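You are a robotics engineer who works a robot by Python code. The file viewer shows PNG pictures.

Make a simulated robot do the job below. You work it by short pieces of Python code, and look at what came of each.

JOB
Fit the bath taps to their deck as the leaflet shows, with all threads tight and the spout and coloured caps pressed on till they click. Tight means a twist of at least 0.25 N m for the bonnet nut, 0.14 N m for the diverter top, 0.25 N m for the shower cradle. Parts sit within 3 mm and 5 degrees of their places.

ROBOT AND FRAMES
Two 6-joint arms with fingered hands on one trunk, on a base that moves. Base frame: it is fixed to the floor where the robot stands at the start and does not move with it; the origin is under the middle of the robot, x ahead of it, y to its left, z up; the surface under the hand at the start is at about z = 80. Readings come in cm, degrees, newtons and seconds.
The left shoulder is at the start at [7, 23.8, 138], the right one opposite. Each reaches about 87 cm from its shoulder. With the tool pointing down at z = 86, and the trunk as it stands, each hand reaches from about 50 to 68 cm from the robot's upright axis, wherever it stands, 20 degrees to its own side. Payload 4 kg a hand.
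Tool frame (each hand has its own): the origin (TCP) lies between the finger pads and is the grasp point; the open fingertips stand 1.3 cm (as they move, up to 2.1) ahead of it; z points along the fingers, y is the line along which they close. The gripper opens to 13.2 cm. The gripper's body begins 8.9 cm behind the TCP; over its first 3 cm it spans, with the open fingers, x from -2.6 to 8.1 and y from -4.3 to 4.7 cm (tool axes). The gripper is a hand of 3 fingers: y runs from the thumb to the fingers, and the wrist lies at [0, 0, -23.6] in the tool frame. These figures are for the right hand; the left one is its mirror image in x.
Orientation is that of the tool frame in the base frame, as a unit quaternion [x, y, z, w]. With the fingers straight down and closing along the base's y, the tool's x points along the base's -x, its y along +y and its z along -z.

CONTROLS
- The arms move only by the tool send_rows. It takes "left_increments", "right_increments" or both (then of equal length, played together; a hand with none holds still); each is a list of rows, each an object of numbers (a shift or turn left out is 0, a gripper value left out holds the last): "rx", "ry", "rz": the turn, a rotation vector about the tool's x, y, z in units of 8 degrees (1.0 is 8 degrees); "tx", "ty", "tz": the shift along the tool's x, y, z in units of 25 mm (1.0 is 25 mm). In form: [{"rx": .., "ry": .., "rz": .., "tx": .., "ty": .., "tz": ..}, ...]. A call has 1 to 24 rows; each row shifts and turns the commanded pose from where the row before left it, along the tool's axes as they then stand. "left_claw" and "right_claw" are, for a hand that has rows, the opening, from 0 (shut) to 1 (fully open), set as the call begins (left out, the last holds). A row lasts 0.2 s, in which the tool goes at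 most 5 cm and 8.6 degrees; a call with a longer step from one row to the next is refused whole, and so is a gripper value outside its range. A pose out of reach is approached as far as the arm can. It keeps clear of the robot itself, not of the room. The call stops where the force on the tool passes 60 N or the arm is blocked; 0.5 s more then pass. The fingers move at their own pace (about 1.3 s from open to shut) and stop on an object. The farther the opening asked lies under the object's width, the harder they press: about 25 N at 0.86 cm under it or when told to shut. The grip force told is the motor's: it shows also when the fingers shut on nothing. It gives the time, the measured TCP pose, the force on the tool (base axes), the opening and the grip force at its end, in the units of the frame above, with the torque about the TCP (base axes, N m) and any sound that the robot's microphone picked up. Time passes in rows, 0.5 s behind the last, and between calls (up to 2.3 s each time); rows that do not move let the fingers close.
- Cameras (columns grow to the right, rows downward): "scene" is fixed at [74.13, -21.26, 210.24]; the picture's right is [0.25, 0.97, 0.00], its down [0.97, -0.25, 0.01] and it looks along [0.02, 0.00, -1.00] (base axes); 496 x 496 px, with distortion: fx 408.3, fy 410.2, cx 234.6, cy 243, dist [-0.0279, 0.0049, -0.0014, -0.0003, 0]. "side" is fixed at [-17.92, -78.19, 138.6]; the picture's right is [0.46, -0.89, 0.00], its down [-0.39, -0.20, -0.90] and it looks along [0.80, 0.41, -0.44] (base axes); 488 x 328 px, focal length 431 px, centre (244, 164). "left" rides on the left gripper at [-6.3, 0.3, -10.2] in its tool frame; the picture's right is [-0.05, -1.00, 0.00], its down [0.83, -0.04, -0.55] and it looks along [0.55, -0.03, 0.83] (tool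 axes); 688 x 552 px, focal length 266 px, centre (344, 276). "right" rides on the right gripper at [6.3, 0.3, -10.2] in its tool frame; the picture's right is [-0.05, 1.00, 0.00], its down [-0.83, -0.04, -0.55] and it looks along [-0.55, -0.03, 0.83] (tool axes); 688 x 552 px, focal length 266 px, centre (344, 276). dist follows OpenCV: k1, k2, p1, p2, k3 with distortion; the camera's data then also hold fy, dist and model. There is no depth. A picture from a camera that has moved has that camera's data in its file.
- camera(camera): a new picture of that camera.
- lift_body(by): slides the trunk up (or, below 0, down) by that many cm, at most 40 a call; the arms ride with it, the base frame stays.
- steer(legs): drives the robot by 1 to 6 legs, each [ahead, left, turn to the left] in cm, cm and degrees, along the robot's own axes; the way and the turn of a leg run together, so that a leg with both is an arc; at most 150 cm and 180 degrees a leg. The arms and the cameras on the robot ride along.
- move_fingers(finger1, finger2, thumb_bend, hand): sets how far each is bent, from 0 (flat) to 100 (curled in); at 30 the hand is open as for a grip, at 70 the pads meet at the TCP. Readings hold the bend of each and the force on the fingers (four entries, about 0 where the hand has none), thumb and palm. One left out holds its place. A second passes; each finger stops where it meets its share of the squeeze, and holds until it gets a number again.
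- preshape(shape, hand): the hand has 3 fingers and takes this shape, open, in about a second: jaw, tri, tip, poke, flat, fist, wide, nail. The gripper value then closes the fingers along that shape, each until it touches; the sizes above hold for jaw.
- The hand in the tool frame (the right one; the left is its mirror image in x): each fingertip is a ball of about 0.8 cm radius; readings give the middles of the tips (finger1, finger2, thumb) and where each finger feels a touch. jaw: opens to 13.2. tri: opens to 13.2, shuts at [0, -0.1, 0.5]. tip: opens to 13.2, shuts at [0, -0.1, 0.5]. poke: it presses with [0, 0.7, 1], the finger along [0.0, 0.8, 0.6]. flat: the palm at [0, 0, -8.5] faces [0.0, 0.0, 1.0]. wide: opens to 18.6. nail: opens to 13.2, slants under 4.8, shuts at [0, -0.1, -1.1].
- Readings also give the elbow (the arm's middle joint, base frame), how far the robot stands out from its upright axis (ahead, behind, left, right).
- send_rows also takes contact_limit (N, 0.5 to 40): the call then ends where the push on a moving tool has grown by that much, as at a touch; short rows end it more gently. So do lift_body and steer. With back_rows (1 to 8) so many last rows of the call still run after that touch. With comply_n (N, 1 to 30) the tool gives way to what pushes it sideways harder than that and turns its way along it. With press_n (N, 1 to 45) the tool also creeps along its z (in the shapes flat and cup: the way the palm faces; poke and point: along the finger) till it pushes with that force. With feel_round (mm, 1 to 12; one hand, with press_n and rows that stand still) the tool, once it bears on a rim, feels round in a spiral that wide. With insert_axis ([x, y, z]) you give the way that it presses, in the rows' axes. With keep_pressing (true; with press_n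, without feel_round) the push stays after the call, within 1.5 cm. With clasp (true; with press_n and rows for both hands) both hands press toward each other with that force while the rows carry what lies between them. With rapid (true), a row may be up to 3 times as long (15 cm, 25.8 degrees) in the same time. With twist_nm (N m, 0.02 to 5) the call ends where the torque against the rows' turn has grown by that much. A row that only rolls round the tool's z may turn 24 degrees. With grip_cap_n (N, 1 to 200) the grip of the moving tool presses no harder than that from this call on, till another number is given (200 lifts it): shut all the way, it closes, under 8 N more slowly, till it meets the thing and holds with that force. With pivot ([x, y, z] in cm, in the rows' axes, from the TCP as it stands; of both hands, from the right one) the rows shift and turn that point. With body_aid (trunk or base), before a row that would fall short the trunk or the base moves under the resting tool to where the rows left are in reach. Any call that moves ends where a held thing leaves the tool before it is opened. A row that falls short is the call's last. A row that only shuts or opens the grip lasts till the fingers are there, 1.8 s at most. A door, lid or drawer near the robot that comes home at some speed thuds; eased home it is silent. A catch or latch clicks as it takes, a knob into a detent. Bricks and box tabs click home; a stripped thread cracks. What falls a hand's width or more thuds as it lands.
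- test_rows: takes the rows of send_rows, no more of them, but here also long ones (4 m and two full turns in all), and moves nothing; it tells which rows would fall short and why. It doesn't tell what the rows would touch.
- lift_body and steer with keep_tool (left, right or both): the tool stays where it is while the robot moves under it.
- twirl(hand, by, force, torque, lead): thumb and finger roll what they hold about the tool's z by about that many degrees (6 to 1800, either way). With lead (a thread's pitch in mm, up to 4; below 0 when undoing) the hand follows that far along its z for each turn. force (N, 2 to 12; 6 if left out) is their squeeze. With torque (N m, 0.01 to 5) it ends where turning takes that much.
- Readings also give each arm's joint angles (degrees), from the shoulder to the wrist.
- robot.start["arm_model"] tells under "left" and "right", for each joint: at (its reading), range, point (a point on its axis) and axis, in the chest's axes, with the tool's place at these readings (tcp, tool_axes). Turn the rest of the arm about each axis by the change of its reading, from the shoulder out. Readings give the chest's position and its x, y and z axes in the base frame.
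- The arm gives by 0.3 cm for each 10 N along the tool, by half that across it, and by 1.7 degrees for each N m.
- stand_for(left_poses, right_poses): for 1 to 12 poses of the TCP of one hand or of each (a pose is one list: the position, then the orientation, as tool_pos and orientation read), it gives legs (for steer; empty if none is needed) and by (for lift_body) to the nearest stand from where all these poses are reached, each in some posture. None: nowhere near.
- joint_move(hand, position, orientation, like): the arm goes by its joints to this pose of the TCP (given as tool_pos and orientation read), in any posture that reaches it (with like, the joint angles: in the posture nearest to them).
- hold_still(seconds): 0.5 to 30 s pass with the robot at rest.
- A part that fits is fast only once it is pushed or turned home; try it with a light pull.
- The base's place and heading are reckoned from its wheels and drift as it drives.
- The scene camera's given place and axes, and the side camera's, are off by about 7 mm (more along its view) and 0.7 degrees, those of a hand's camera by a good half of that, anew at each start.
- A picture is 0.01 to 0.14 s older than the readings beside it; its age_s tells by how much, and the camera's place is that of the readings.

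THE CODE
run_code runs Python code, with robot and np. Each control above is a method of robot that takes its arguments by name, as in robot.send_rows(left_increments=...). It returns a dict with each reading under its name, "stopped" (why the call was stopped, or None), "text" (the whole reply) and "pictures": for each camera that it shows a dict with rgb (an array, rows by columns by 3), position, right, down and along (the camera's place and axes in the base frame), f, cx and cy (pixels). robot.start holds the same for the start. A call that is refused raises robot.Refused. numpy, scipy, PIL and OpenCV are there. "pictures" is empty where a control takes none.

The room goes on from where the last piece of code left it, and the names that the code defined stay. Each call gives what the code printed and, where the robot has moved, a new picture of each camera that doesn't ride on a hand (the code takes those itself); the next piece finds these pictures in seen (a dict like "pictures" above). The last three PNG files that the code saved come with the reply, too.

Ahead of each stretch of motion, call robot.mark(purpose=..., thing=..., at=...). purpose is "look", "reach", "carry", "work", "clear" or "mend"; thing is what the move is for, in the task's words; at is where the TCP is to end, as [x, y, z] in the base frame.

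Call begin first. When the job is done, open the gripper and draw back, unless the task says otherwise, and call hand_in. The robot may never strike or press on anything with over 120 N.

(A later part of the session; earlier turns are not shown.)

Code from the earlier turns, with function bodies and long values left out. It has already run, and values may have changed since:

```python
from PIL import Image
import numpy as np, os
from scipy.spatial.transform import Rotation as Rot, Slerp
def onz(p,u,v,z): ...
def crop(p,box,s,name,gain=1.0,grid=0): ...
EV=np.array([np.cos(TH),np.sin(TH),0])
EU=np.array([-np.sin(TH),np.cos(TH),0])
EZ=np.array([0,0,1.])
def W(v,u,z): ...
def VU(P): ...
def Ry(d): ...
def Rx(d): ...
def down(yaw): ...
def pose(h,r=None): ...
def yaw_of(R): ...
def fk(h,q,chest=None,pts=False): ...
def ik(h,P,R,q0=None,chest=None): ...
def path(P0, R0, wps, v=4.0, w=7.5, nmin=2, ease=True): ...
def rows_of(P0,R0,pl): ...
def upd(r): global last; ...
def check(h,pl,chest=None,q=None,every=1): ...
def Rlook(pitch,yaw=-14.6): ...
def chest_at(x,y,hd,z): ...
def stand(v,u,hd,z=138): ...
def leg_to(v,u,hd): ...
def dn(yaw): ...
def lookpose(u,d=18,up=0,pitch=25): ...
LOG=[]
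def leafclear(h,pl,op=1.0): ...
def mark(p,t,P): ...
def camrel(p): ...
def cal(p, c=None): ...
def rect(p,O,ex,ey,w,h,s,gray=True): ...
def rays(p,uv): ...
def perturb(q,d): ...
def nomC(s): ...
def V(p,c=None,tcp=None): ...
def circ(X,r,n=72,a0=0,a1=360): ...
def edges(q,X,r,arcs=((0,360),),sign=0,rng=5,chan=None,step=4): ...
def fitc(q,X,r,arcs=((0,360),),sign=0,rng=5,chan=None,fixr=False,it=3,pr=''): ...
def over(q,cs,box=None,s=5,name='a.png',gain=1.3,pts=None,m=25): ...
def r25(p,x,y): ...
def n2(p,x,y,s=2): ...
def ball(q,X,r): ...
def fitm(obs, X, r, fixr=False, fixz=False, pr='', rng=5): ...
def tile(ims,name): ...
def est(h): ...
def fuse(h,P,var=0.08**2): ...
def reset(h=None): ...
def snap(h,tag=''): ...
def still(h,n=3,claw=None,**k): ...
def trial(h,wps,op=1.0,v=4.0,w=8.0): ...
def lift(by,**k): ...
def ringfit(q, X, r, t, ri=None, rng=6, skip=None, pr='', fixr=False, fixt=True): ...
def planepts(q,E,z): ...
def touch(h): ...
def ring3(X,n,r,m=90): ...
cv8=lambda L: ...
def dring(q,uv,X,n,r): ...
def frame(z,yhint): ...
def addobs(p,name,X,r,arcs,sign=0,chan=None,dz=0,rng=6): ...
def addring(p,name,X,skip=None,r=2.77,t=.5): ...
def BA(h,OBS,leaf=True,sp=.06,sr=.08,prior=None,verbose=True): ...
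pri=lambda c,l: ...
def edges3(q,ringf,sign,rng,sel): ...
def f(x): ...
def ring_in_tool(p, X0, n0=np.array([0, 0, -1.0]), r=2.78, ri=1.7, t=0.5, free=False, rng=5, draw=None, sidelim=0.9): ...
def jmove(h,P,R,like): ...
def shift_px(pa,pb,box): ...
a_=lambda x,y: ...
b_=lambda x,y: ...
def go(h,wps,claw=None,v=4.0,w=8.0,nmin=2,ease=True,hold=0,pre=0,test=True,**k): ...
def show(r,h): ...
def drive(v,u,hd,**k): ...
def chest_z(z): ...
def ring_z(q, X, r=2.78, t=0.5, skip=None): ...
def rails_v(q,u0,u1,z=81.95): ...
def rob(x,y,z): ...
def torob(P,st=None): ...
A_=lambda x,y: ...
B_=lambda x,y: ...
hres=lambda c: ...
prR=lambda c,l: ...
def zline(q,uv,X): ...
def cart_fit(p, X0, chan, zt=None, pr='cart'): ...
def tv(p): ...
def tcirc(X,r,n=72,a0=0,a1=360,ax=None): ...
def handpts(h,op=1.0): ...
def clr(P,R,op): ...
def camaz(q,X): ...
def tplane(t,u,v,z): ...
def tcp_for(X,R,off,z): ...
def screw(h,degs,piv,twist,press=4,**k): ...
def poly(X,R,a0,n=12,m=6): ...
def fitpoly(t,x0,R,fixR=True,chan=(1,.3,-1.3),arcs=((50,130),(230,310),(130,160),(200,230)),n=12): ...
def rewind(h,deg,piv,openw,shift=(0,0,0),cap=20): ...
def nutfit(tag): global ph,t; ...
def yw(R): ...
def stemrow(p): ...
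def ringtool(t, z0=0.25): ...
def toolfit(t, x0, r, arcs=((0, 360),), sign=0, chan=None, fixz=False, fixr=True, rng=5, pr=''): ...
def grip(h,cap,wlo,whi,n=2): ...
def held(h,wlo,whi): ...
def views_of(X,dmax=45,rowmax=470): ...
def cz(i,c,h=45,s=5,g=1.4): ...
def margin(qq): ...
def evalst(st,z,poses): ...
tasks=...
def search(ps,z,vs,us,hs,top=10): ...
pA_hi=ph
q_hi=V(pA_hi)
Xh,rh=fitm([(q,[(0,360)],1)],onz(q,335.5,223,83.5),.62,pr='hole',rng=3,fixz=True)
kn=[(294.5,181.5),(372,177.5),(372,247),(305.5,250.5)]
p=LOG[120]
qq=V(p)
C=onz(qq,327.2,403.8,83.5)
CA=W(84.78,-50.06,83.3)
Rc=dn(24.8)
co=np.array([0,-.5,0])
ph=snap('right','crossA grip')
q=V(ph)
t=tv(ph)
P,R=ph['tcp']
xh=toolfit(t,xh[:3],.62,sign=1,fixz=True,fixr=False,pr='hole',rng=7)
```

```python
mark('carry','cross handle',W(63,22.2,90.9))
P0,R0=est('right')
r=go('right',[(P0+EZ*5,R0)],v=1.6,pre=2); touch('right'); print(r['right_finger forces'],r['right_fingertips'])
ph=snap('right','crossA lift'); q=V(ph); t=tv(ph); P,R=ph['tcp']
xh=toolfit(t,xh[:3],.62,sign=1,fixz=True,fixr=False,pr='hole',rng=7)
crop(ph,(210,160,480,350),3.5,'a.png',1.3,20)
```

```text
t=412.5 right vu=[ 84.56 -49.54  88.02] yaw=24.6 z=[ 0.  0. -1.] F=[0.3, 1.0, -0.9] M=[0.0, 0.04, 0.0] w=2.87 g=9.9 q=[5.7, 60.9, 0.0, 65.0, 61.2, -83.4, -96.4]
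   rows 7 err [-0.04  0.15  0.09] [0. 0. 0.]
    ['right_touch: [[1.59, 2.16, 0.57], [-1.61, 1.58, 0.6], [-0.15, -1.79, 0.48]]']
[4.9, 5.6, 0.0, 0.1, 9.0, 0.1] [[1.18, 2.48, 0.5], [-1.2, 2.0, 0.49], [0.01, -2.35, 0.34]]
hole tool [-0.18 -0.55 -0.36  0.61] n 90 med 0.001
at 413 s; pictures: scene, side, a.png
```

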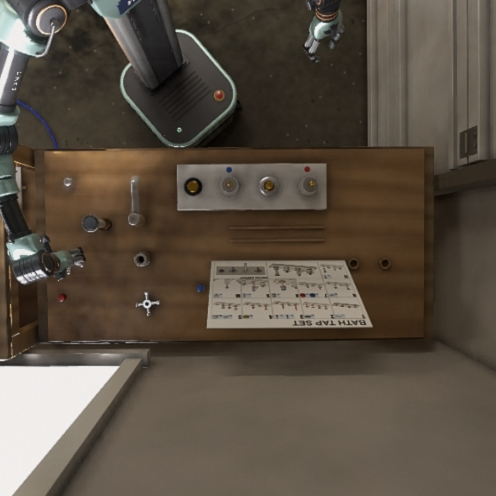

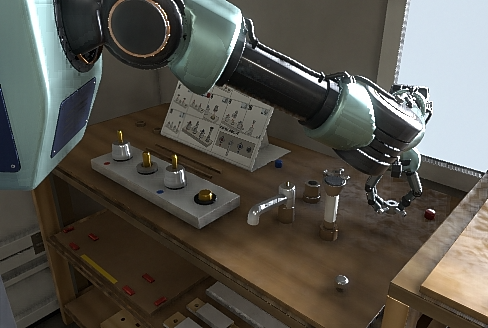

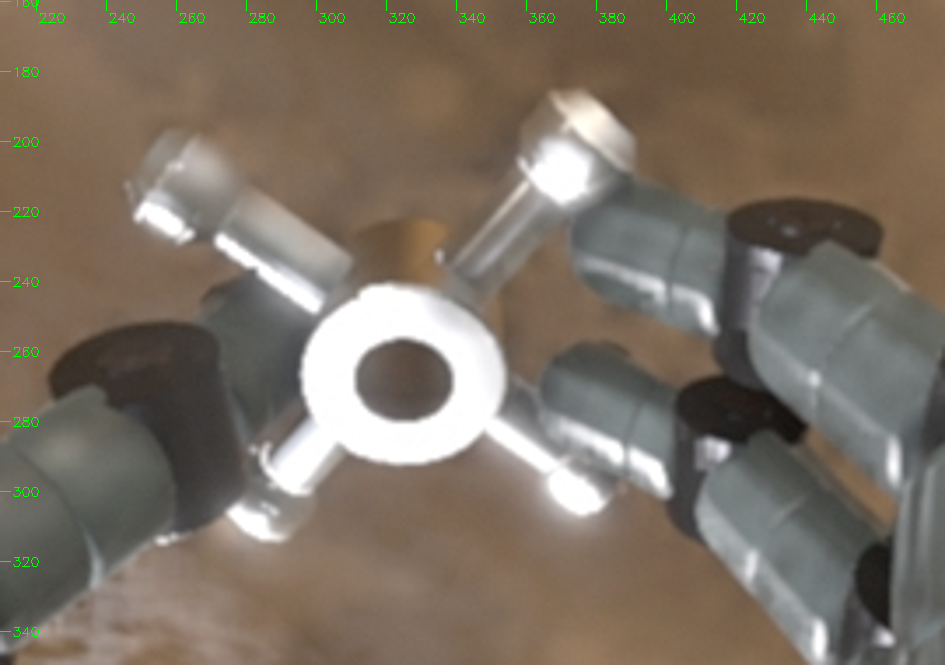

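```python
st=(12,-24.8,69); ch=stand(*st,132)
HOn=W(63.1,22.2,92.9); Pp=HOn+2.2*(EV+EU)/2**.5; Pp[2]=96.0
qh,e=ik('right',Pp,dn(45),np.array([20,25,0,60,25,-100,-60.]),ch); print(qh.round(0),e)
Pc,Rm=fk('right',qh); Rm=Rot.from_matrix(Rm); print(VU(Pc),yw(Rm))
wps=[(W(85.5,-43,92.5),dn(23)),(W(85,-28,95.8),dn(20)),(Pc*[1,1,0]+EZ*96.1,dn(yw(Rm)))]
check('right',path(*est('right'),wps),every=2)
r=go('right',wps,v=4); held('right',2.4,3.6)
drive(*st)
ph=snap('right','crossA near hot'); q=V(ph); t=tv(ph); touch('right'); print(VU(ph['tcp'][0]),yw(ph['tcp'][1]))
xh=toolfit(t,xh[:3],.62,sign=0,fixz=True,fixr=False,pr='hole',rng=4)
crop(ph,(220,90,440,330),4,'a.png',1.3,20)
```

```text
[  50.    9.    0.   55.    6. -106.  -71.] 4.9916204747064213e-14
[81.398 -7.66  95.846] 15.964988952610156
0 [ 69.9 -68.   89.2] [  9.  60.   0.  66.  59. -86. -95.] err 0.0 elb [ 38. -68. 116.] wr [ 70. -68. 113.]
2 [ 72.2 -62.2  92.9] [ 18.  54.   0.  70.  51. -96. -89.] err 0.0 elb [ 41. -65. 115.] wr [ 72. -62. 117.]
4 [ 74.  -55.3  94.9] [  27.   45.    0.   72.   40. -104.  -84.] err 0.0 elb [ 43. -60. 113.] wr [ 74. -55. 119.]
6 [ 75.2 -48.1  95.8] [  34.   35.    0.   72.   30. -109.  -81.] err 0.0 elb [ 45. -54. 112.] wr [ 75. -48. 119.]
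8 [ 76.1 -40.8  96. ] [  40.   25.    0.   69.   20. -110.  -78.] err 0.0 elb [ 46. -48. 112.] wr [ 76. -41. 120.]
10 [ 76.7 -33.5  96.1] [  45.   15.    0.   62.   11. -108.  -74.] err 0.0 elb [ 47. -42. 112.] wr [ 77. -33. 120.]
12 [ 76.8 -28.   96.1] [  50.    9.    0.   56.    6. -106.  -71.] err 0.0 elb [ 47. -38. 114.] wr [ 77. -28. 120.]
t=415.6 right vu=[81.25 -7.32 96.29] yaw=16.2 z=[ 0.  0. -1.] F=[0.2, 0.2, -1.2] M=[0.0, 0.0, 0.01] w=2.86 g=10.4 q=[49.1, 8.7, 0.0, 58.1, 6.1, -107.2, -71.0]
   rows 13 err [-0.14  0.34  0.19] [0.   0.   0.27]
base [ 12.03  -24.785] 69.13 None [5.46, -26.63, 131.93] L [-2.099 25.62  89.95 ] R [63.979 24.173 96.33 ]
    ['right_touch: [[1.59, 2.03, 0.73], [-1.55, 1.52, 0.53], [-0.05, -1.84, 0.56]]']
[64.02  24.136 96.277] 45.481832144031955
hole tool [-0.16 -0.54 -0.36  0.63] n 69 med 0.013
at 418 s; pictures: scene, side, a.png
```

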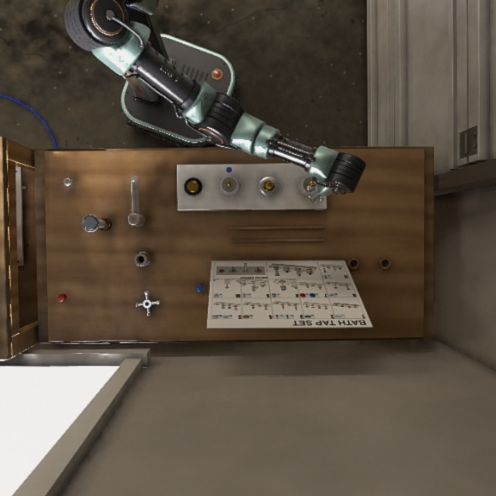

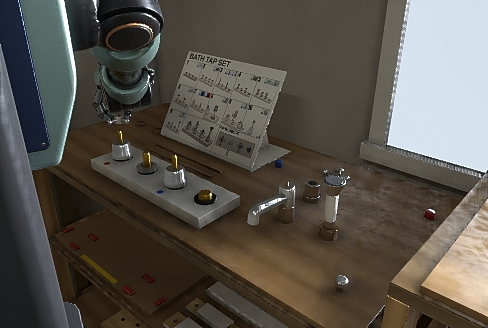

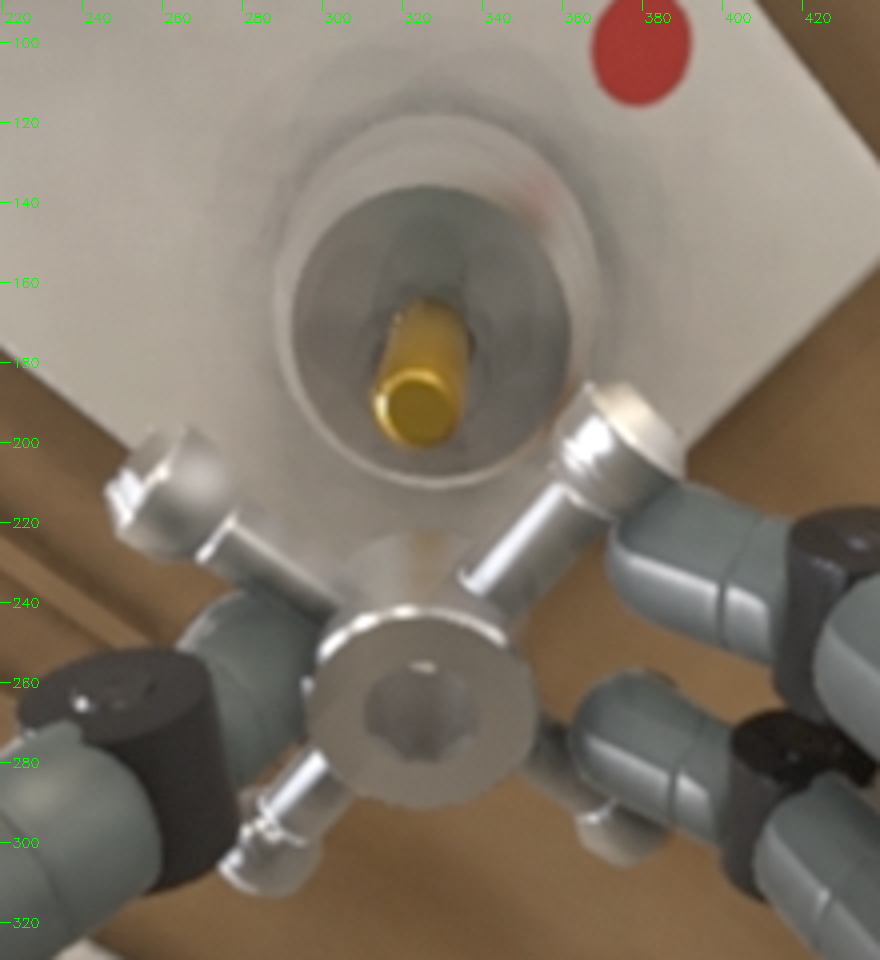

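```python
def cross_in_tool(t,kn,z):
    K=np.array([tplane(t,u,v,z) for u,v in kn]); c=K.mean(0); d=K-c; an=np.degrees(np.arctan2(d[:,1],d[:,0]))%90
    print('knobs c',c.round(2),'r',np.linalg.norm(d,axis=1).round(2),'ang',an.round(1)); return an.mean()
an=cross_in_tool(t,[(262.5,212.5),(374,202),(375.5,294.5),(287,301.5)],.58)
tl=tv([p for p in LOG if p['tag']=='crossA low'][0]); cross_in_tool(tl,[(267,208.5),(379.5,204),(377,295),(284.5,299)],.58)
S_=onz(q,324.2,192,92.9); print('stem top',VU(S_))
Xt,rt=fitm([(q,[(0,360)],1)],S_*[1,1,0]+EZ*89.05,2.2,pr='shroud top',rng=4,fixz=True)
Xs,rs=fitm([(q,[(0,360)],0,[1,.3,-1.3])],S_,.5,pr='stem',rng=2,fixz=True)
Xd,rd=fitm([(q,[(0,360)],-1,[1,0,-1])],onz(q,380,101,84.4),.85,fixz=True,pr='dot',rng=4)
for a_,b_ in [((220,176.5),(252,202.5)),((391,202),(439,157))]:
    d=VU(onz(q,*a_,84.4)-onz(q,*b_,84.4)); print('edge',np.degrees(np.arctan2(d[1],d[0]))%90)
over(q,[circ(Xt,rt,36),circ(S_,.6,24),circ(S_*[1,1,0]+EZ*89.1,.6,24)],s=8,m=8)
```

```text
knobs c [-0.17 -0.6   0.58] r [3.35 3.37 3.32 3.35] ang [43.3 41.5 43.7 40.9]
knobs c [-0.11 -0.49  0.58] r [3.34 3.35 3.36 3.41] ang [46.1 44.7 45.1 44.9]
stem top [62.999 22.254 92.9  ]
shroud top vu [63.05 22.29 89.05] r 2.198 inl 83 / 83 rms 0.007
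stem vu [63.01 22.22 92.9 ] r 0.531 inl 80 / 84 rms 0.023
dot vu [57.82 22.3  84.4 ] r 0.861 inl 90 / 90 rms 0.004
edge 88.30236201196777
edge 89.1678086577206
at 418 s; pictures: a.png
```

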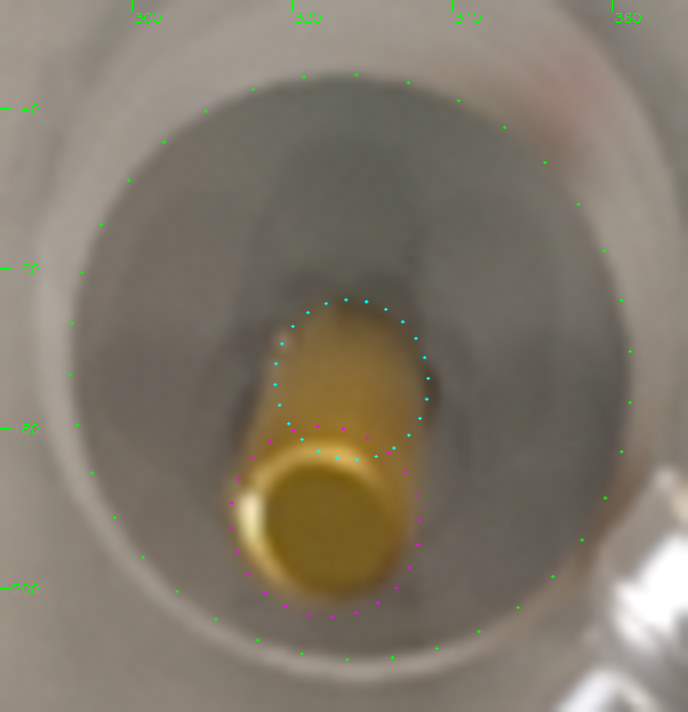

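```python
HOn=W(63.01,22.25,92.9); co=np.array([-.16,-.55,0]); Rs=dn(41.9)
r=go('right',[(tcp_for(HOn,Rs,co,95.9),Rs),(tcp_for(HOn,Rs,co,95.1),Rs)],v=.9)
ph=snap('right','crossA above stem'); q=V(ph); t=tv(ph); P,R=ph['tcp']; a=camaz(q,HOn)
Xt,rt=fitm([(q,[(a-80,a+80)],1)],HOn*[1,1,0]+EZ*89.05,2.2,pr='shroud top',rng=4,fixz=True,fixr=True)
Xd,rd=fitm([(q,[(0,360)],-1,[1,0,-1])],Xd,.85,fixz=True,pr='dot',rng=4)
print('hub',VU(P+R.apply(co)))
over(q,[circ(Xt,rt,36),circ(HOn,.58,24),circ(HOn*[1,1,0]+EZ*89.1,.58,24)],s=5,box=(260,140,400,300))
```

```text
t=419.0 right vu=[62.6  22.69 95.29] yaw=41.9 z=[-0.003  0.001 -1.   ] F=[0.4, -0.8, -1.2] M=[-0.04, 0.02, 0.01] w=2.86 g=9.8 q=[44.0, 8.3, 0.0, 65.3, 6.5, -109.3, -66.2]
   rows 5 err [0.08 0.13 0.19] [0.08 0.14 0.02]
shroud top vu [63.12 22.3  89.05] r 2.2 inl 34 / 36 rms 0.018
dot vu [57.84 22.29 84.4 ] r 0.86 inl 90 / 90 rms 0.004
hub [63.047 22.306 95.188]
at 419 s; pictures: scene, side, a.png
```

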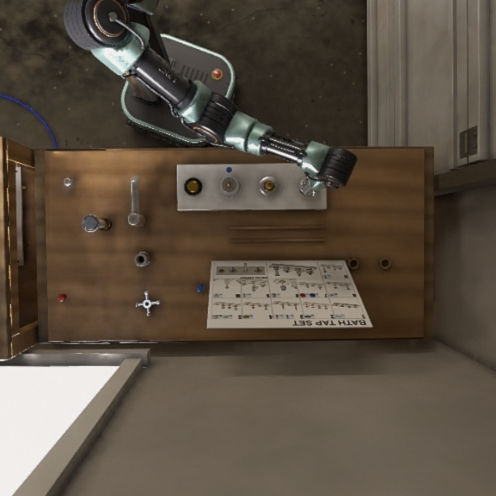

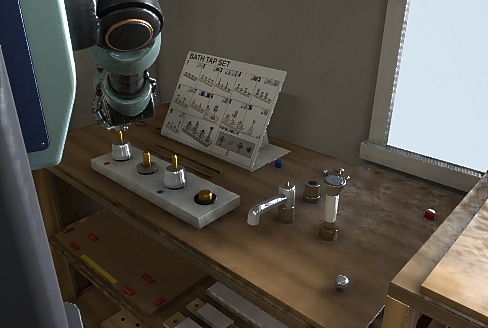

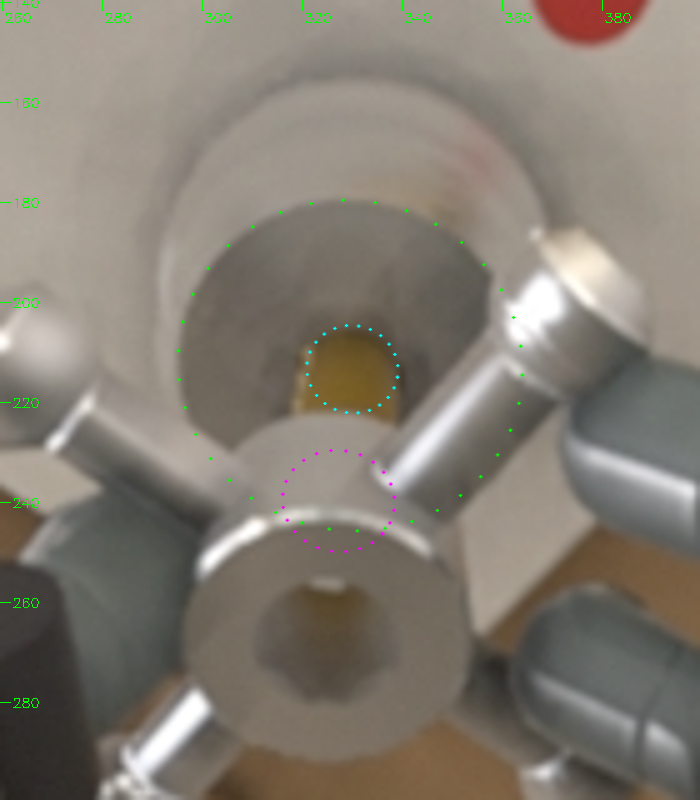

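```python
HOn=W(63.05,22.26,92.9)
r=go('right',[(tcp_for(HOn,Rs,co,94.6),Rs),(tcp_for(HOn,Rs,co,90.3),Rs)],v=.3,contact_limit=4,ease=False)
ph=snap('right','crossA down'); q=V(ph); t=tv(ph); touch('right')
crop(ph,(220,150,440,350),4,'a.png',1.3,20)
```

```text
t=422.7 right vu=[62.63 22.48 91.12] yaw=41.8 z=[ 0.004  0.    -1.   ] F=[-0.2, -1.4, -1.0] M=[0.01, 0.02, -0.02] w=2.88 g=10.5 q=[42.0, 7.9, 0.0, 61.5, 5.8, -103.4, -66.5]
    stopped in row 16 (right hand): the force on the tool changed by as much as was asked; the commanded pose now lies on the row's line, as far along as the tool got
   rows 17 err [ 0.07 -0.08  0.82] [-0.06 -0.25 -0.09]
    ['right_touch: [[1.56, 2.14, 0.65], [-1.64, 1.57, 0.58], [-0.07, -1.9, 0.55]]']
at 423 s; pictures: scene, side, a.png
```

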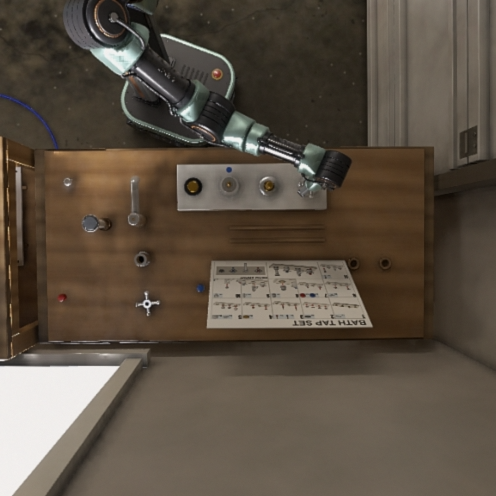

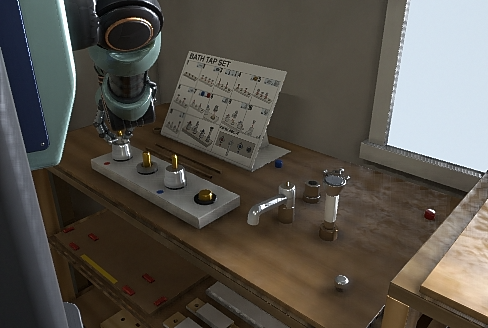

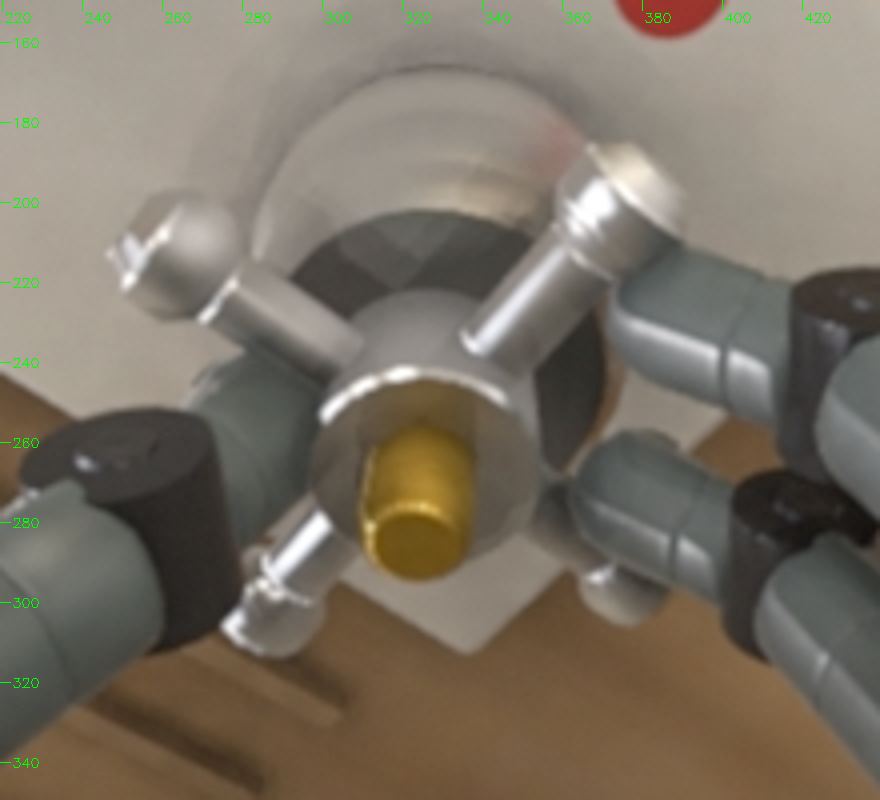

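```python
P0,R0=est('right')
mark('clear','cross handle',P0+EZ*5.2)
r=go('right',[(P0+EZ*5.2,R0)],claw=7/13.2,pre=3,grip_cap_n=20,v=2.2)
ph=snap('right','crossA released'); q=V(ph)
def cross_model(X,ang,zh=.92):
    out=[circ(X,1.25,30)]
    for k in range(4):
        a=np.radians(ang+90*k); d=EV*np.cos(a)+EU*np.sin(a); n=np.cross(EZ,d); C=X-EZ*zh
        out.append(np.array([C+d*s for s in np.linspace(1.3,3.85,9)]+[C+d*3.33+n*s for s in(-.62,-.3,.3,.62)]))
    return out
over(q,cross_model(HOn*[1,1,0]+EZ*91.4,-.5),s=6,m=14)
```

```text
t=425.6 right vu=[62.49 22.49 96.26] yaw=41.8 z=[ 0.004  0.    -1.   ] F=[0.1, 0.2, -0.3] M=[0.03, 0.01, 0.01] w=7.01 g=0.1 q=[44.3, 8.1, 0.0, 66.7, 5.9, -110.9, -66.1]
   rows 7 err [-0.07  0.01 -0.13] [0. 0. 0.]
at 426 s; pictures: scene, side, a.png
```

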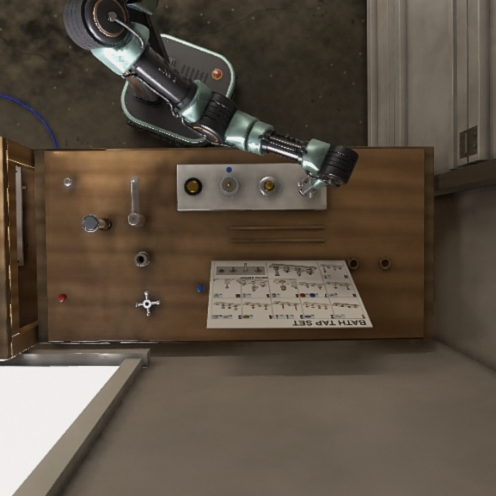

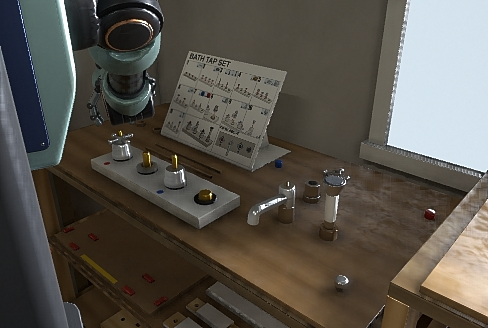

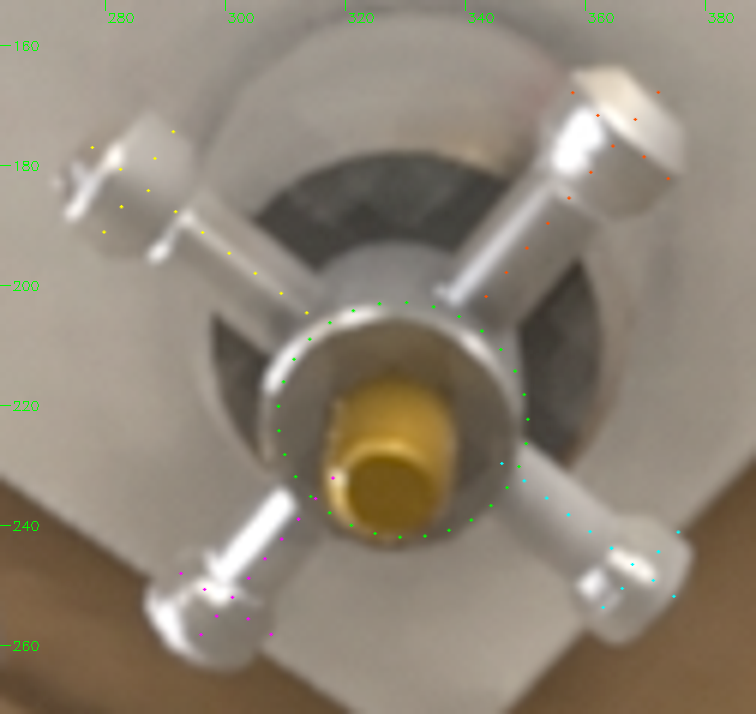

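```python
def cross_az(q,kn,z):
    K=np.array([VU(onz(q,u,v,z)) for u,v in kn]); c=K.mean(0); d=K-c; an=(np.degrees(np.arctan2(d[:,1],d[:,0]))+45)%90-45
    print('c',c.round(2),'r',np.linalg.norm(d,axis=1).round(2),'az',an.round(1),an.mean().round(1)); return c,an.mean()
cross_az(q,[(284,184.3),(364.5,176),(367,249),(297.5,254)],90.5)
for a_,b_ in [((262.5,231.5),(281,245)),((302,259),(319,271)),((344,271),(359,255)),((378,237),(388,226))]:
    d=VU(onz(q,*a_,84.4)-onz(q,*b_,84.4)); print('edge',np.degrees(np.arctan2(d[1],d[0]))%90)
CB=W(98.2,-28,83.3)
for st in [(19.5,-28,55),(19.5,-24,50),(19,-26,52)]:
    print(st,evalst(st,132,[(W(98.2,-28,82.9),49),(W(98.2,-28,88.5),49),(W(90,-22,94),49),(W(82,-15,96),49)]))
print(evalst((12,-24.8,69),132,tasks['cold']))
print(evalst((12,-24.8,65),132,tasks['cold']))
print(evalst((10,-22,65),132,tasks['cold']))
```

```text
c [63.18 22.2  90.5 ] r [3.3  3.38 3.34 3.36] az [-0.8 -0.8 -1.1 -1.5] -1.0
edge 86.73793612343896
edge 87.85749283691221
edge 1.0451920310264922
edge 2.1358488937422755
(19.5, -28, 55) (np.float64(2.84846565071706), [array([  27.,   45.,    0.,   43.,   40.,  -82., -116.]), array([  24.,   50.,    0.,   54.,   45.,  -89., -111.]), array([  13.,   53.,    0.,   84.,   52., -100.,  -89.]), array([  16.,   41.,    0.,   99.,   43., -112.,  -78.])])
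(19.5, -24, 50) (np.float64(0.7283793854868748), [array([  32.,   42.,    0.,   39.,   35.,  -82., -121.]), array([  29.,   47.,    0.,   52.,   40.,  -90., -116.]), array([  17.,   49.,    0.,   84.,   48., -103.,  -94.]), array([  17.,   38.,    0.,   99.,   40., -114.,  -83.])])
(19, -26, 52) (np.float64(1.3120136497674224), [array([  33.,   43.,    0.,   37.,   35.,  -81., -120.]), array([  29.,   47.,    0.,   50.,   40.,  -90., -115.]), array([  17.,   49.,    0.,   82.,   48., -102.,  -93.]), array([  18.,   38.,    0.,   97.,   40., -114.,  -82.])])
(np.float64(6.4879123346166665), [array([   2.,   50.,    0.,  117.,   54., -109.,  -44.]), array([  -2.,   43.,    0.,  112.,   44., -104.,  -51.]), array([   5.,   51.,    0.,  110.,   54., -107.,  -49.])])
(-8.952517439665536, [array([   7.,   39.,    0.,  115.,   45., -115.,  -52.]), array([   5.,   31.,    0.,  109.,   34., -111.,  -59.]), array([  12.,   39.,    0.,  108.,   43., -115.,  -58.])])
(np.float64(4.483335562387865), [array([   4.,   48.,    0.,  115.,   52., -111.,  -50.]), array([   0.,   41.,    0.,  110.,   43., -105.,  -57.]), array([   8.,   48.,    0.,  108.,   51., -110.,  -56.])])
at 426 s; pictures: none, as the robot has not moved
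```

```python
Rc=dn(49); mark('reach','cross handle',CB)
drive(19.3,-28,55)
wps=[(W(84,-13,95.5),dn(38)),(W(94.5,-25,91.5),dn(48)),(W(97.9,-27.8,88.3),Rc)]
check('right',path(*est('right'),wps),every=2)
r=go('right',wps)
ph=snap('right','crossB hover'); q=V(ph); print(VU(ph['tcp'][0]))
crop(ph,(260,130,420,290),6,'a.png',1.3,20); Image.fromarray(ph['rgb']).save('b.png')
```

```text
base [ 18.385 -27.591] 56.63 stopped in leg 1: the robot was blocked (the scanner: something stands in the base's way); the commanded pose is now the measured one [11.13, -30.96, 132.04] L [15.675 24.917 89.96 ] R [78.047  7.537 96.06 ]
0 [ 77.4 -14.4  96.1] [  42.   10.    0.   69.    8. -111.  -67.] err 0.0 elb [ 53. -33. 111.] wr [ 77. -14. 120.]
2 [ 77.5 -22.3  95.9] [  33.   21.    0.   81.   19. -115.  -70.] err 0.0 elb [ 54. -40. 109.] wr [ 77. -22. 120.]
4 [ 77.8 -30.2  95.7] [  24.   35.    0.   89.   34. -113.  -71.] err 0.0 elb [ 54. -49. 109.] wr [ 78. -30. 119.]
6 [ 79. -38.  95.] [  15.   49.    0.   89.   49. -104.  -75.] err 0.0 elb [ 54. -57. 113.] wr [ 79. -38. 119.]
8 [ 82.8 -44.6  93. ] [ 13.  55.   0.  78.  54. -96. -89.] err 0.0 elb [ 55. -59. 115.] wr [ 83. -45. 117.]
10 [ 86.8 -50.4  89.6] [  20.   54.    0.   58.   50.  -90. -107.] err 0.0 elb [ 56. -57. 115.] wr [ 87. -50. 113.]
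11 [ 87.7 -51.6  88.3] [  23.   52.    0.   51.   47.  -87. -112.] err 0.0 elb [ 57. -56. 115.] wr [ 88. -52. 112.]
t=432.9 right vu=[ 97.7  -27.65  88.25] yaw=48.8 z=[-0.004 -0.    -1.   ] F=[-0.7, 0.0, -0.1] M=[-0.04, -0.01, 0.01] w=7.02 g=0.0 q=[21.7, 53.1, 0.0, 53.2, 48.2, -88.0, -111.0]
    stops so far: 1
   rows 12 err [-0.2   0.15 -0.05] [ 0.04  0.25 -0.18]
[ 97.728 -27.661  88.273]
at 433 s; pictures: scene, side, a.png, b.png
```

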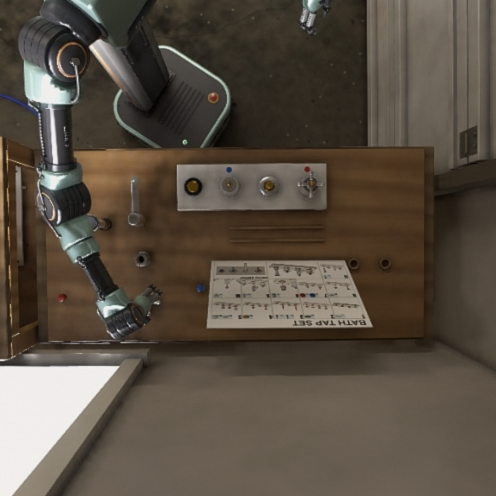

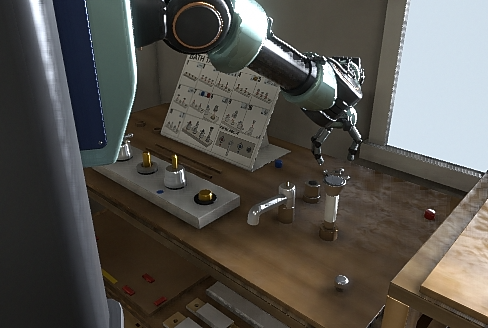

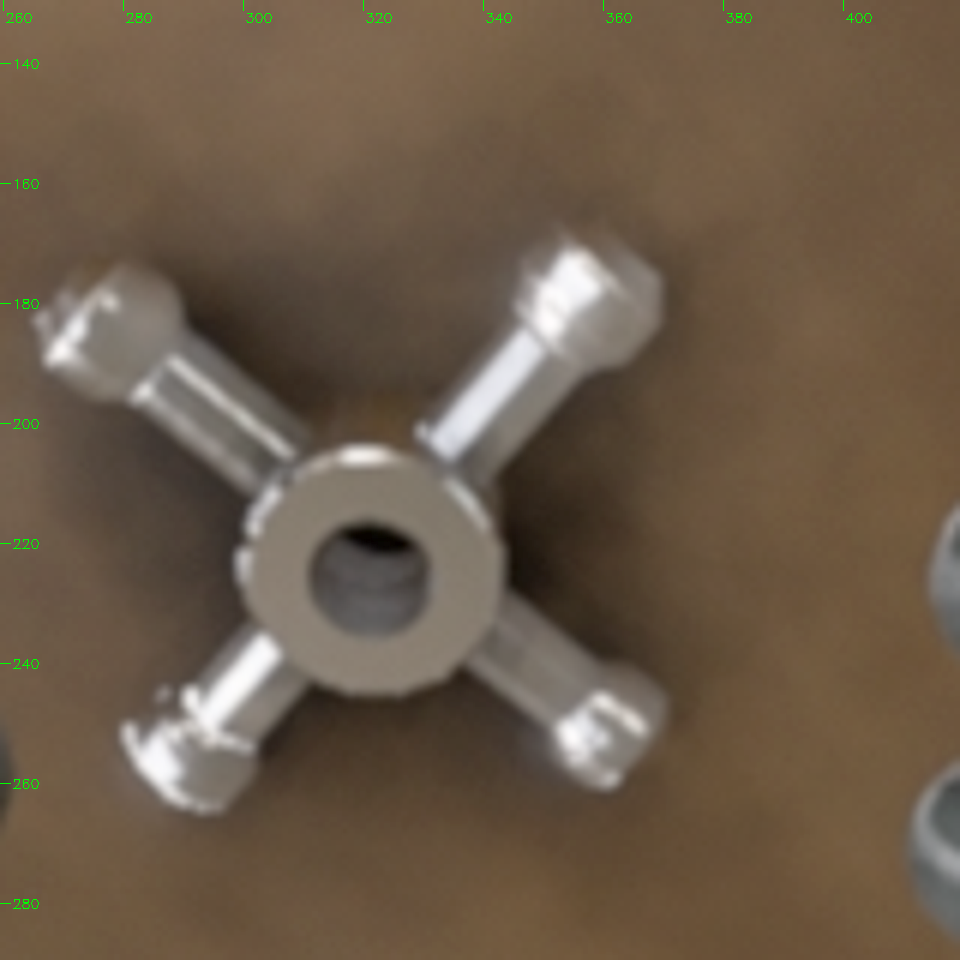

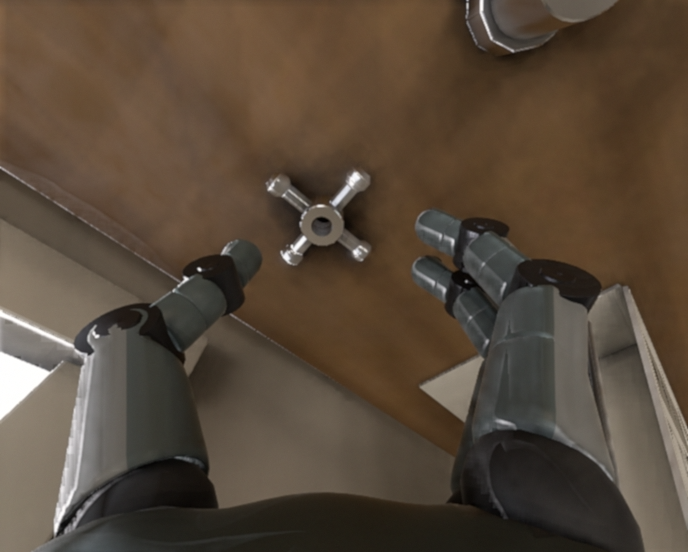

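```python
Xh,rh=fitm([(q,[(0,360)],1)],onz(q,321,225.5,83.3),.62,pr='hole',rng=3,fixz=True)
c,az=cross_az(q,[(278,184.7),(358,179.5),(361,250.5),(292,254.7)],82.38)
CB=Xh.copy(); Rc=dn(45+az); co=np.array([-.05,-.55,0])
r=go('right',[(tcp_for(CB,Rc,co,85.5),Rc),(tcp_for(CB,Rc,co,82.9),Rc)],v=1.7)
ph=snap('right','crossB low'); q=V(ph); t=tv(ph); P,R=ph['tcp']
xh=toolfit(t,R.inv().apply(CB-P),.62,sign=1,fixz=True,fixr=False,pr='hole',rng=7)
crop(ph,(210,160,480,350),3.5,'a.png',1.3,20)
```

```text
hole vu [ 98.85 -28.03  83.3 ] r 0.627 inl 90 / 90 rms 0.012
c [ 98.81 -28.04  82.38] r [3.36 3.33 3.36 3.35] az [5.  4.9 5.3 4.9] 5.0
t=434.3 right vu=[ 98.67 -27.76  82.91] yaw=49.9 z=[-0.002 -0.001 -1.   ] F=[-0.8, -0.3, 1.0] M=[-0.01, -0.03, 0.03] w=7.02 g=0.1 q=[29.4, 47.3, 0.0, 36.9, 40.6, -79.7, -120.1]
    stops so far: 1
   rows 5 err [ 0.27 -0.04  0.01] [-0.03  0.11 -0.14]
hole tool [ 0.05 -0.27 -0.4   0.63] n 63 med 0.011
at 434 s; pictures: scene, side, a.png
```

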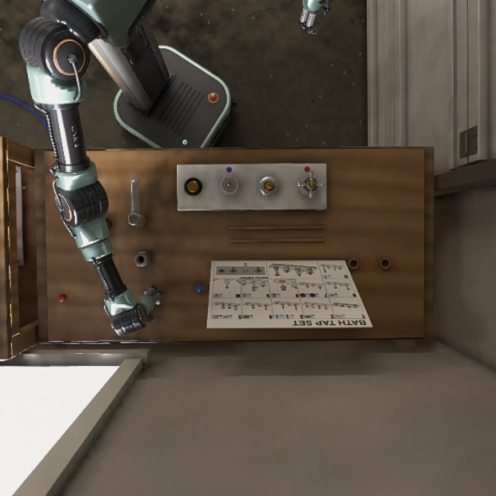

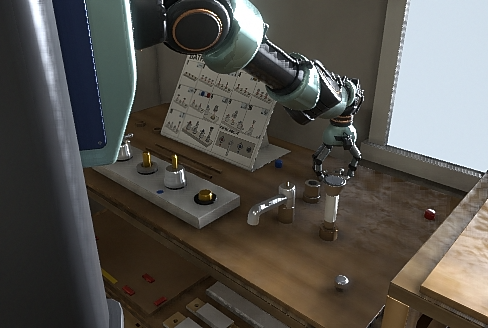

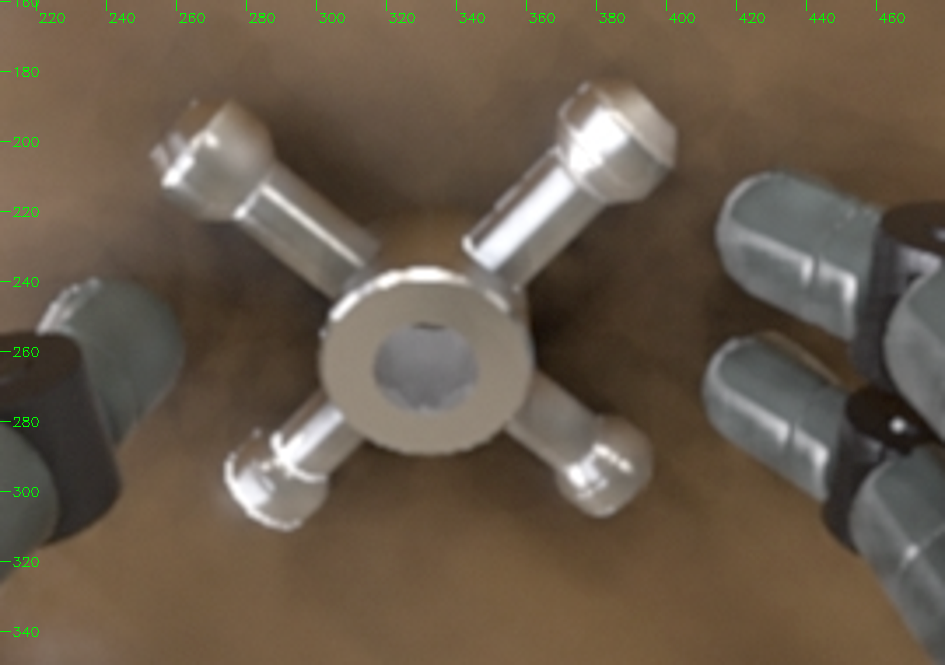

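```python
r=grip('right',10,2.4,4.2,n=3)
mark('carry','cross handle',W(63,-1.8,91))
P0,R0=est('right')
r=go('right',[(P0+EZ*5,R0)],v=1.6,pre=1); touch('right'); print(r['right_finger forces'],r['right_fingertips']); held('right',2.4,3.8)
ph=snap('right','crossB lift'); q=V(ph); t=tv(ph); P,R=ph['tcp']
xh=toolfit(t,[0,-.5,-.4],.62,sign=0,fixz=True,fixr=False,pr='hole',rng=6)
crop(ph,(210,160,480,350),3.5,'a.png',1.3,20)
```

```text
t=436.5 right vu=[ 98.69 -27.8   82.92] yaw=49.8 z=[-0.002 -0.001 -1.   ] F=[0.3, 0.0, 0.5] M=[-0.02, 0.03, 0.0] w=3.1 g=10.3 q=[29.5, 47.3, 0.0, 36.8, 40.5, -79.7, -120.1]
    stops so far: 1
   tips [[1.19, 2.3, 0.57], [-1.21, 2.55, 0.55], [-0.01, -2.28, 0.39]] ff [5.7, 5.3, 0.0, 0.0, 8.0, 0.0]
    ['right_touch: [[1.68, 2.02, 0.55], [-1.67, 2.29, 0.61], [0.13, -1.58, 0.36]]']
t=438.1 right vu=[ 98.65 -27.91  87.89] yaw=49.9 z=[ 0.  0. -1.] F=[0.4, -0.7, -0.3] M=[0.0, 0.0, 0.03] w=3.06 g=9.7 q=[24.4, 52.2, 0.0, 49.5, 46.0, -87.1, -114.3]
    stops so far: 1
   rows 6 err [ 0.14 -0.13 -0.01] [ 0.03 -0.11  0.  ]
    ['right_touch: [[1.7, 2.2, 0.61], [-1.7, 2.26, 0.59], [0.1, -1.63, 0.34]]']
[6.4, 5.8, 0.1, 0.0, 7.9, 0.0] [[1.19, 2.3, 0.57], [-1.19, 2.57, 0.47], [-0.01, -2.28, 0.39]]
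hole tool [ 0.02 -0.34 -0.4   0.64] n 90 med 0.001
at 438 s; pictures: scene, side, a.png
```

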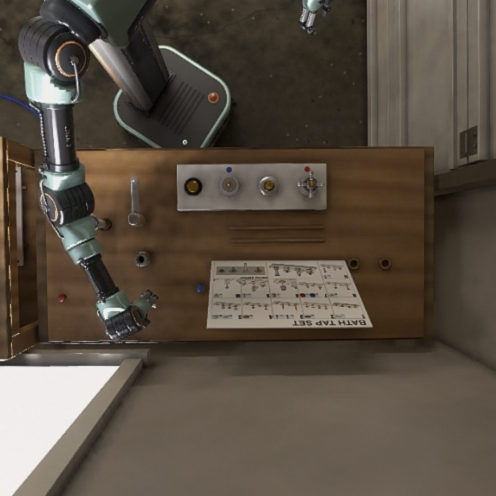

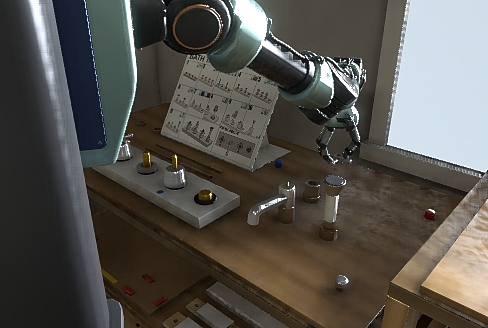

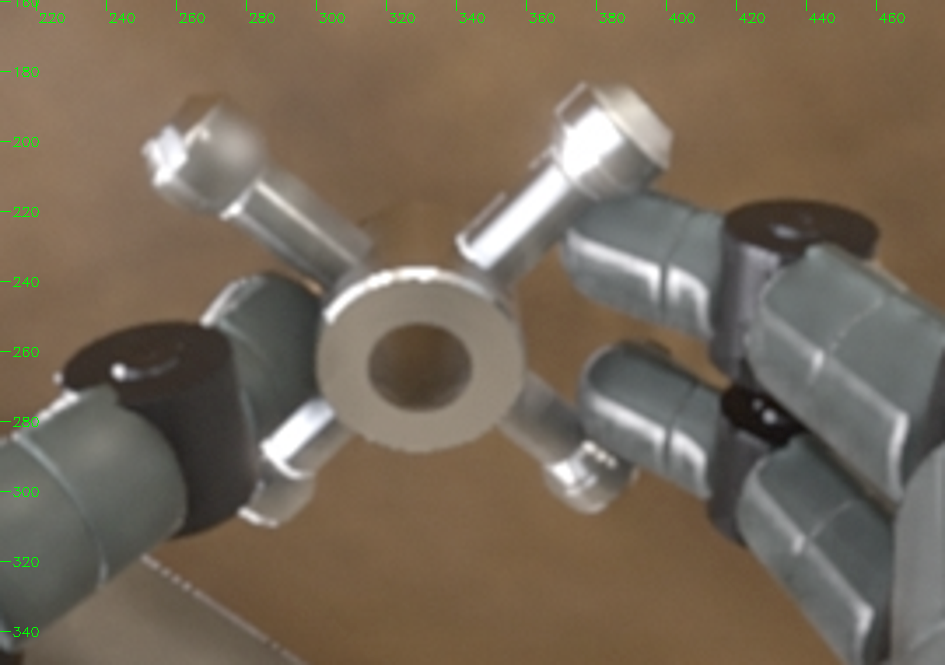

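```python
def ride(st,z,Pp,yaw,q0):
    qh,e=ik('right',Pp,dn(yaw),np.array(q0,float),stand(*st,z)); Pc,Rm=fk('right',qh); Rm=Rot.from_matrix(Rm); print(qh.round(0),round(e,2),VU(Pc),round(yw(Rm),1)); assert e<.05
    return Pc*[1,1,0]+EZ*Pp[2],dn(yw(Rm))
st=(11,-24,69); COn=W(63.05,-1.75,92.9); Pp=COn+2.2*(EV+EU)/2**.5; Pp[2]=96.0
Pc,Rm=ride(st,132,Pp,45,[2,50,0,117,54,-109,-44])
wps=[(W(93,-25,92.5),dn(45)),(W(84,-20,95.7),dn(38)),(Pc,Rm)]
check('right',path(*est('right'),wps),every=2)
r=go('right',wps,v=4); held('right',2.4,3.6)
drive(*st)
ph=snap('right','crossB near cold'); q=V(ph); t=tv(ph); touch('right'); print(VU(ph['tcp'][0]),yw(ph['tcp'][1]))
xh=toolfit(t,xh[:3],.62,sign=0,fixz=True,fixr=False,pr='hole',rng=4)
crop(ph,(220,90,440,330),4,'a.png',1.3,20); Image.fromarray(ph['rgb']).save('b.png')
```

```text
[   4.   50.    0.  111.   53. -108.  -49.] 0.0 [ 75.688 -15.805  95.859] 32.5
0 [ 87.3 -50.9  89.2] [  21.   53.    0.   55.   48.  -89. -109.] err 0.0 elb [ 56. -57. 115.] wr [ 87. -51. 113.]
2 [ 82.2 -46.3  93.4] [  9.  60.   0.  80.  59. -93. -86.] err 0.0 elb [ 54. -61. 117.] wr [ 82. -46. 117.]
4 [ 76.7 -41.   95.6] [  4.  61.   0.  96.  62. -97. -66.] err 0.0 elb [ 54. -62. 117.] wr [ 77. -41. 119.]
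6 [ 70.8 -35.7  96. ] [   4.   53.    0.  109.   56. -105.  -51.] err 0.0 elb [ 52. -60. 113.] wr [ 71. -36. 120.]
7 [ 69.2 -34.4  96. ] [   4.   50.    0.  112.   53. -108.  -49.] err 0.0 elb [ 52. -59. 112.] wr [ 69. -34. 120.]
t=440.3 right vu=[ 75.88 -15.94  95.98] yaw=32.6 z=[ 0.  0. -1.] F=[-0.7, 0.0, -1.6] M=[-0.04, 0.02, 0.04] w=2.98 g=9.8 q=[3.1, 51.7, 0.0, 112.5, 54.8, -106.5, -47.7]
    stops so far: 1
   rows 8 err [ 0.19 -0.14 -0.02] [0.   0.   0.08]
base [ 11.027 -23.714] 69.23 None [4.95, -25.74, 131.96] L [-2.848 26.469 89.89 ] R [64.726  0.009 96.04 ]
    ['right_touch: [[1.59, 2.2, 0.63], [-1.66, 2.15, 0.55], [0.03, -1.55, 0.41]]']
[64.666  0.098 96.025] 45.37145087053523
hole tool [ 0.15 -0.28 -0.4   0.58] n 66 med 0.012
at 442 s; pictures: scene, side, a.png, b.png
```

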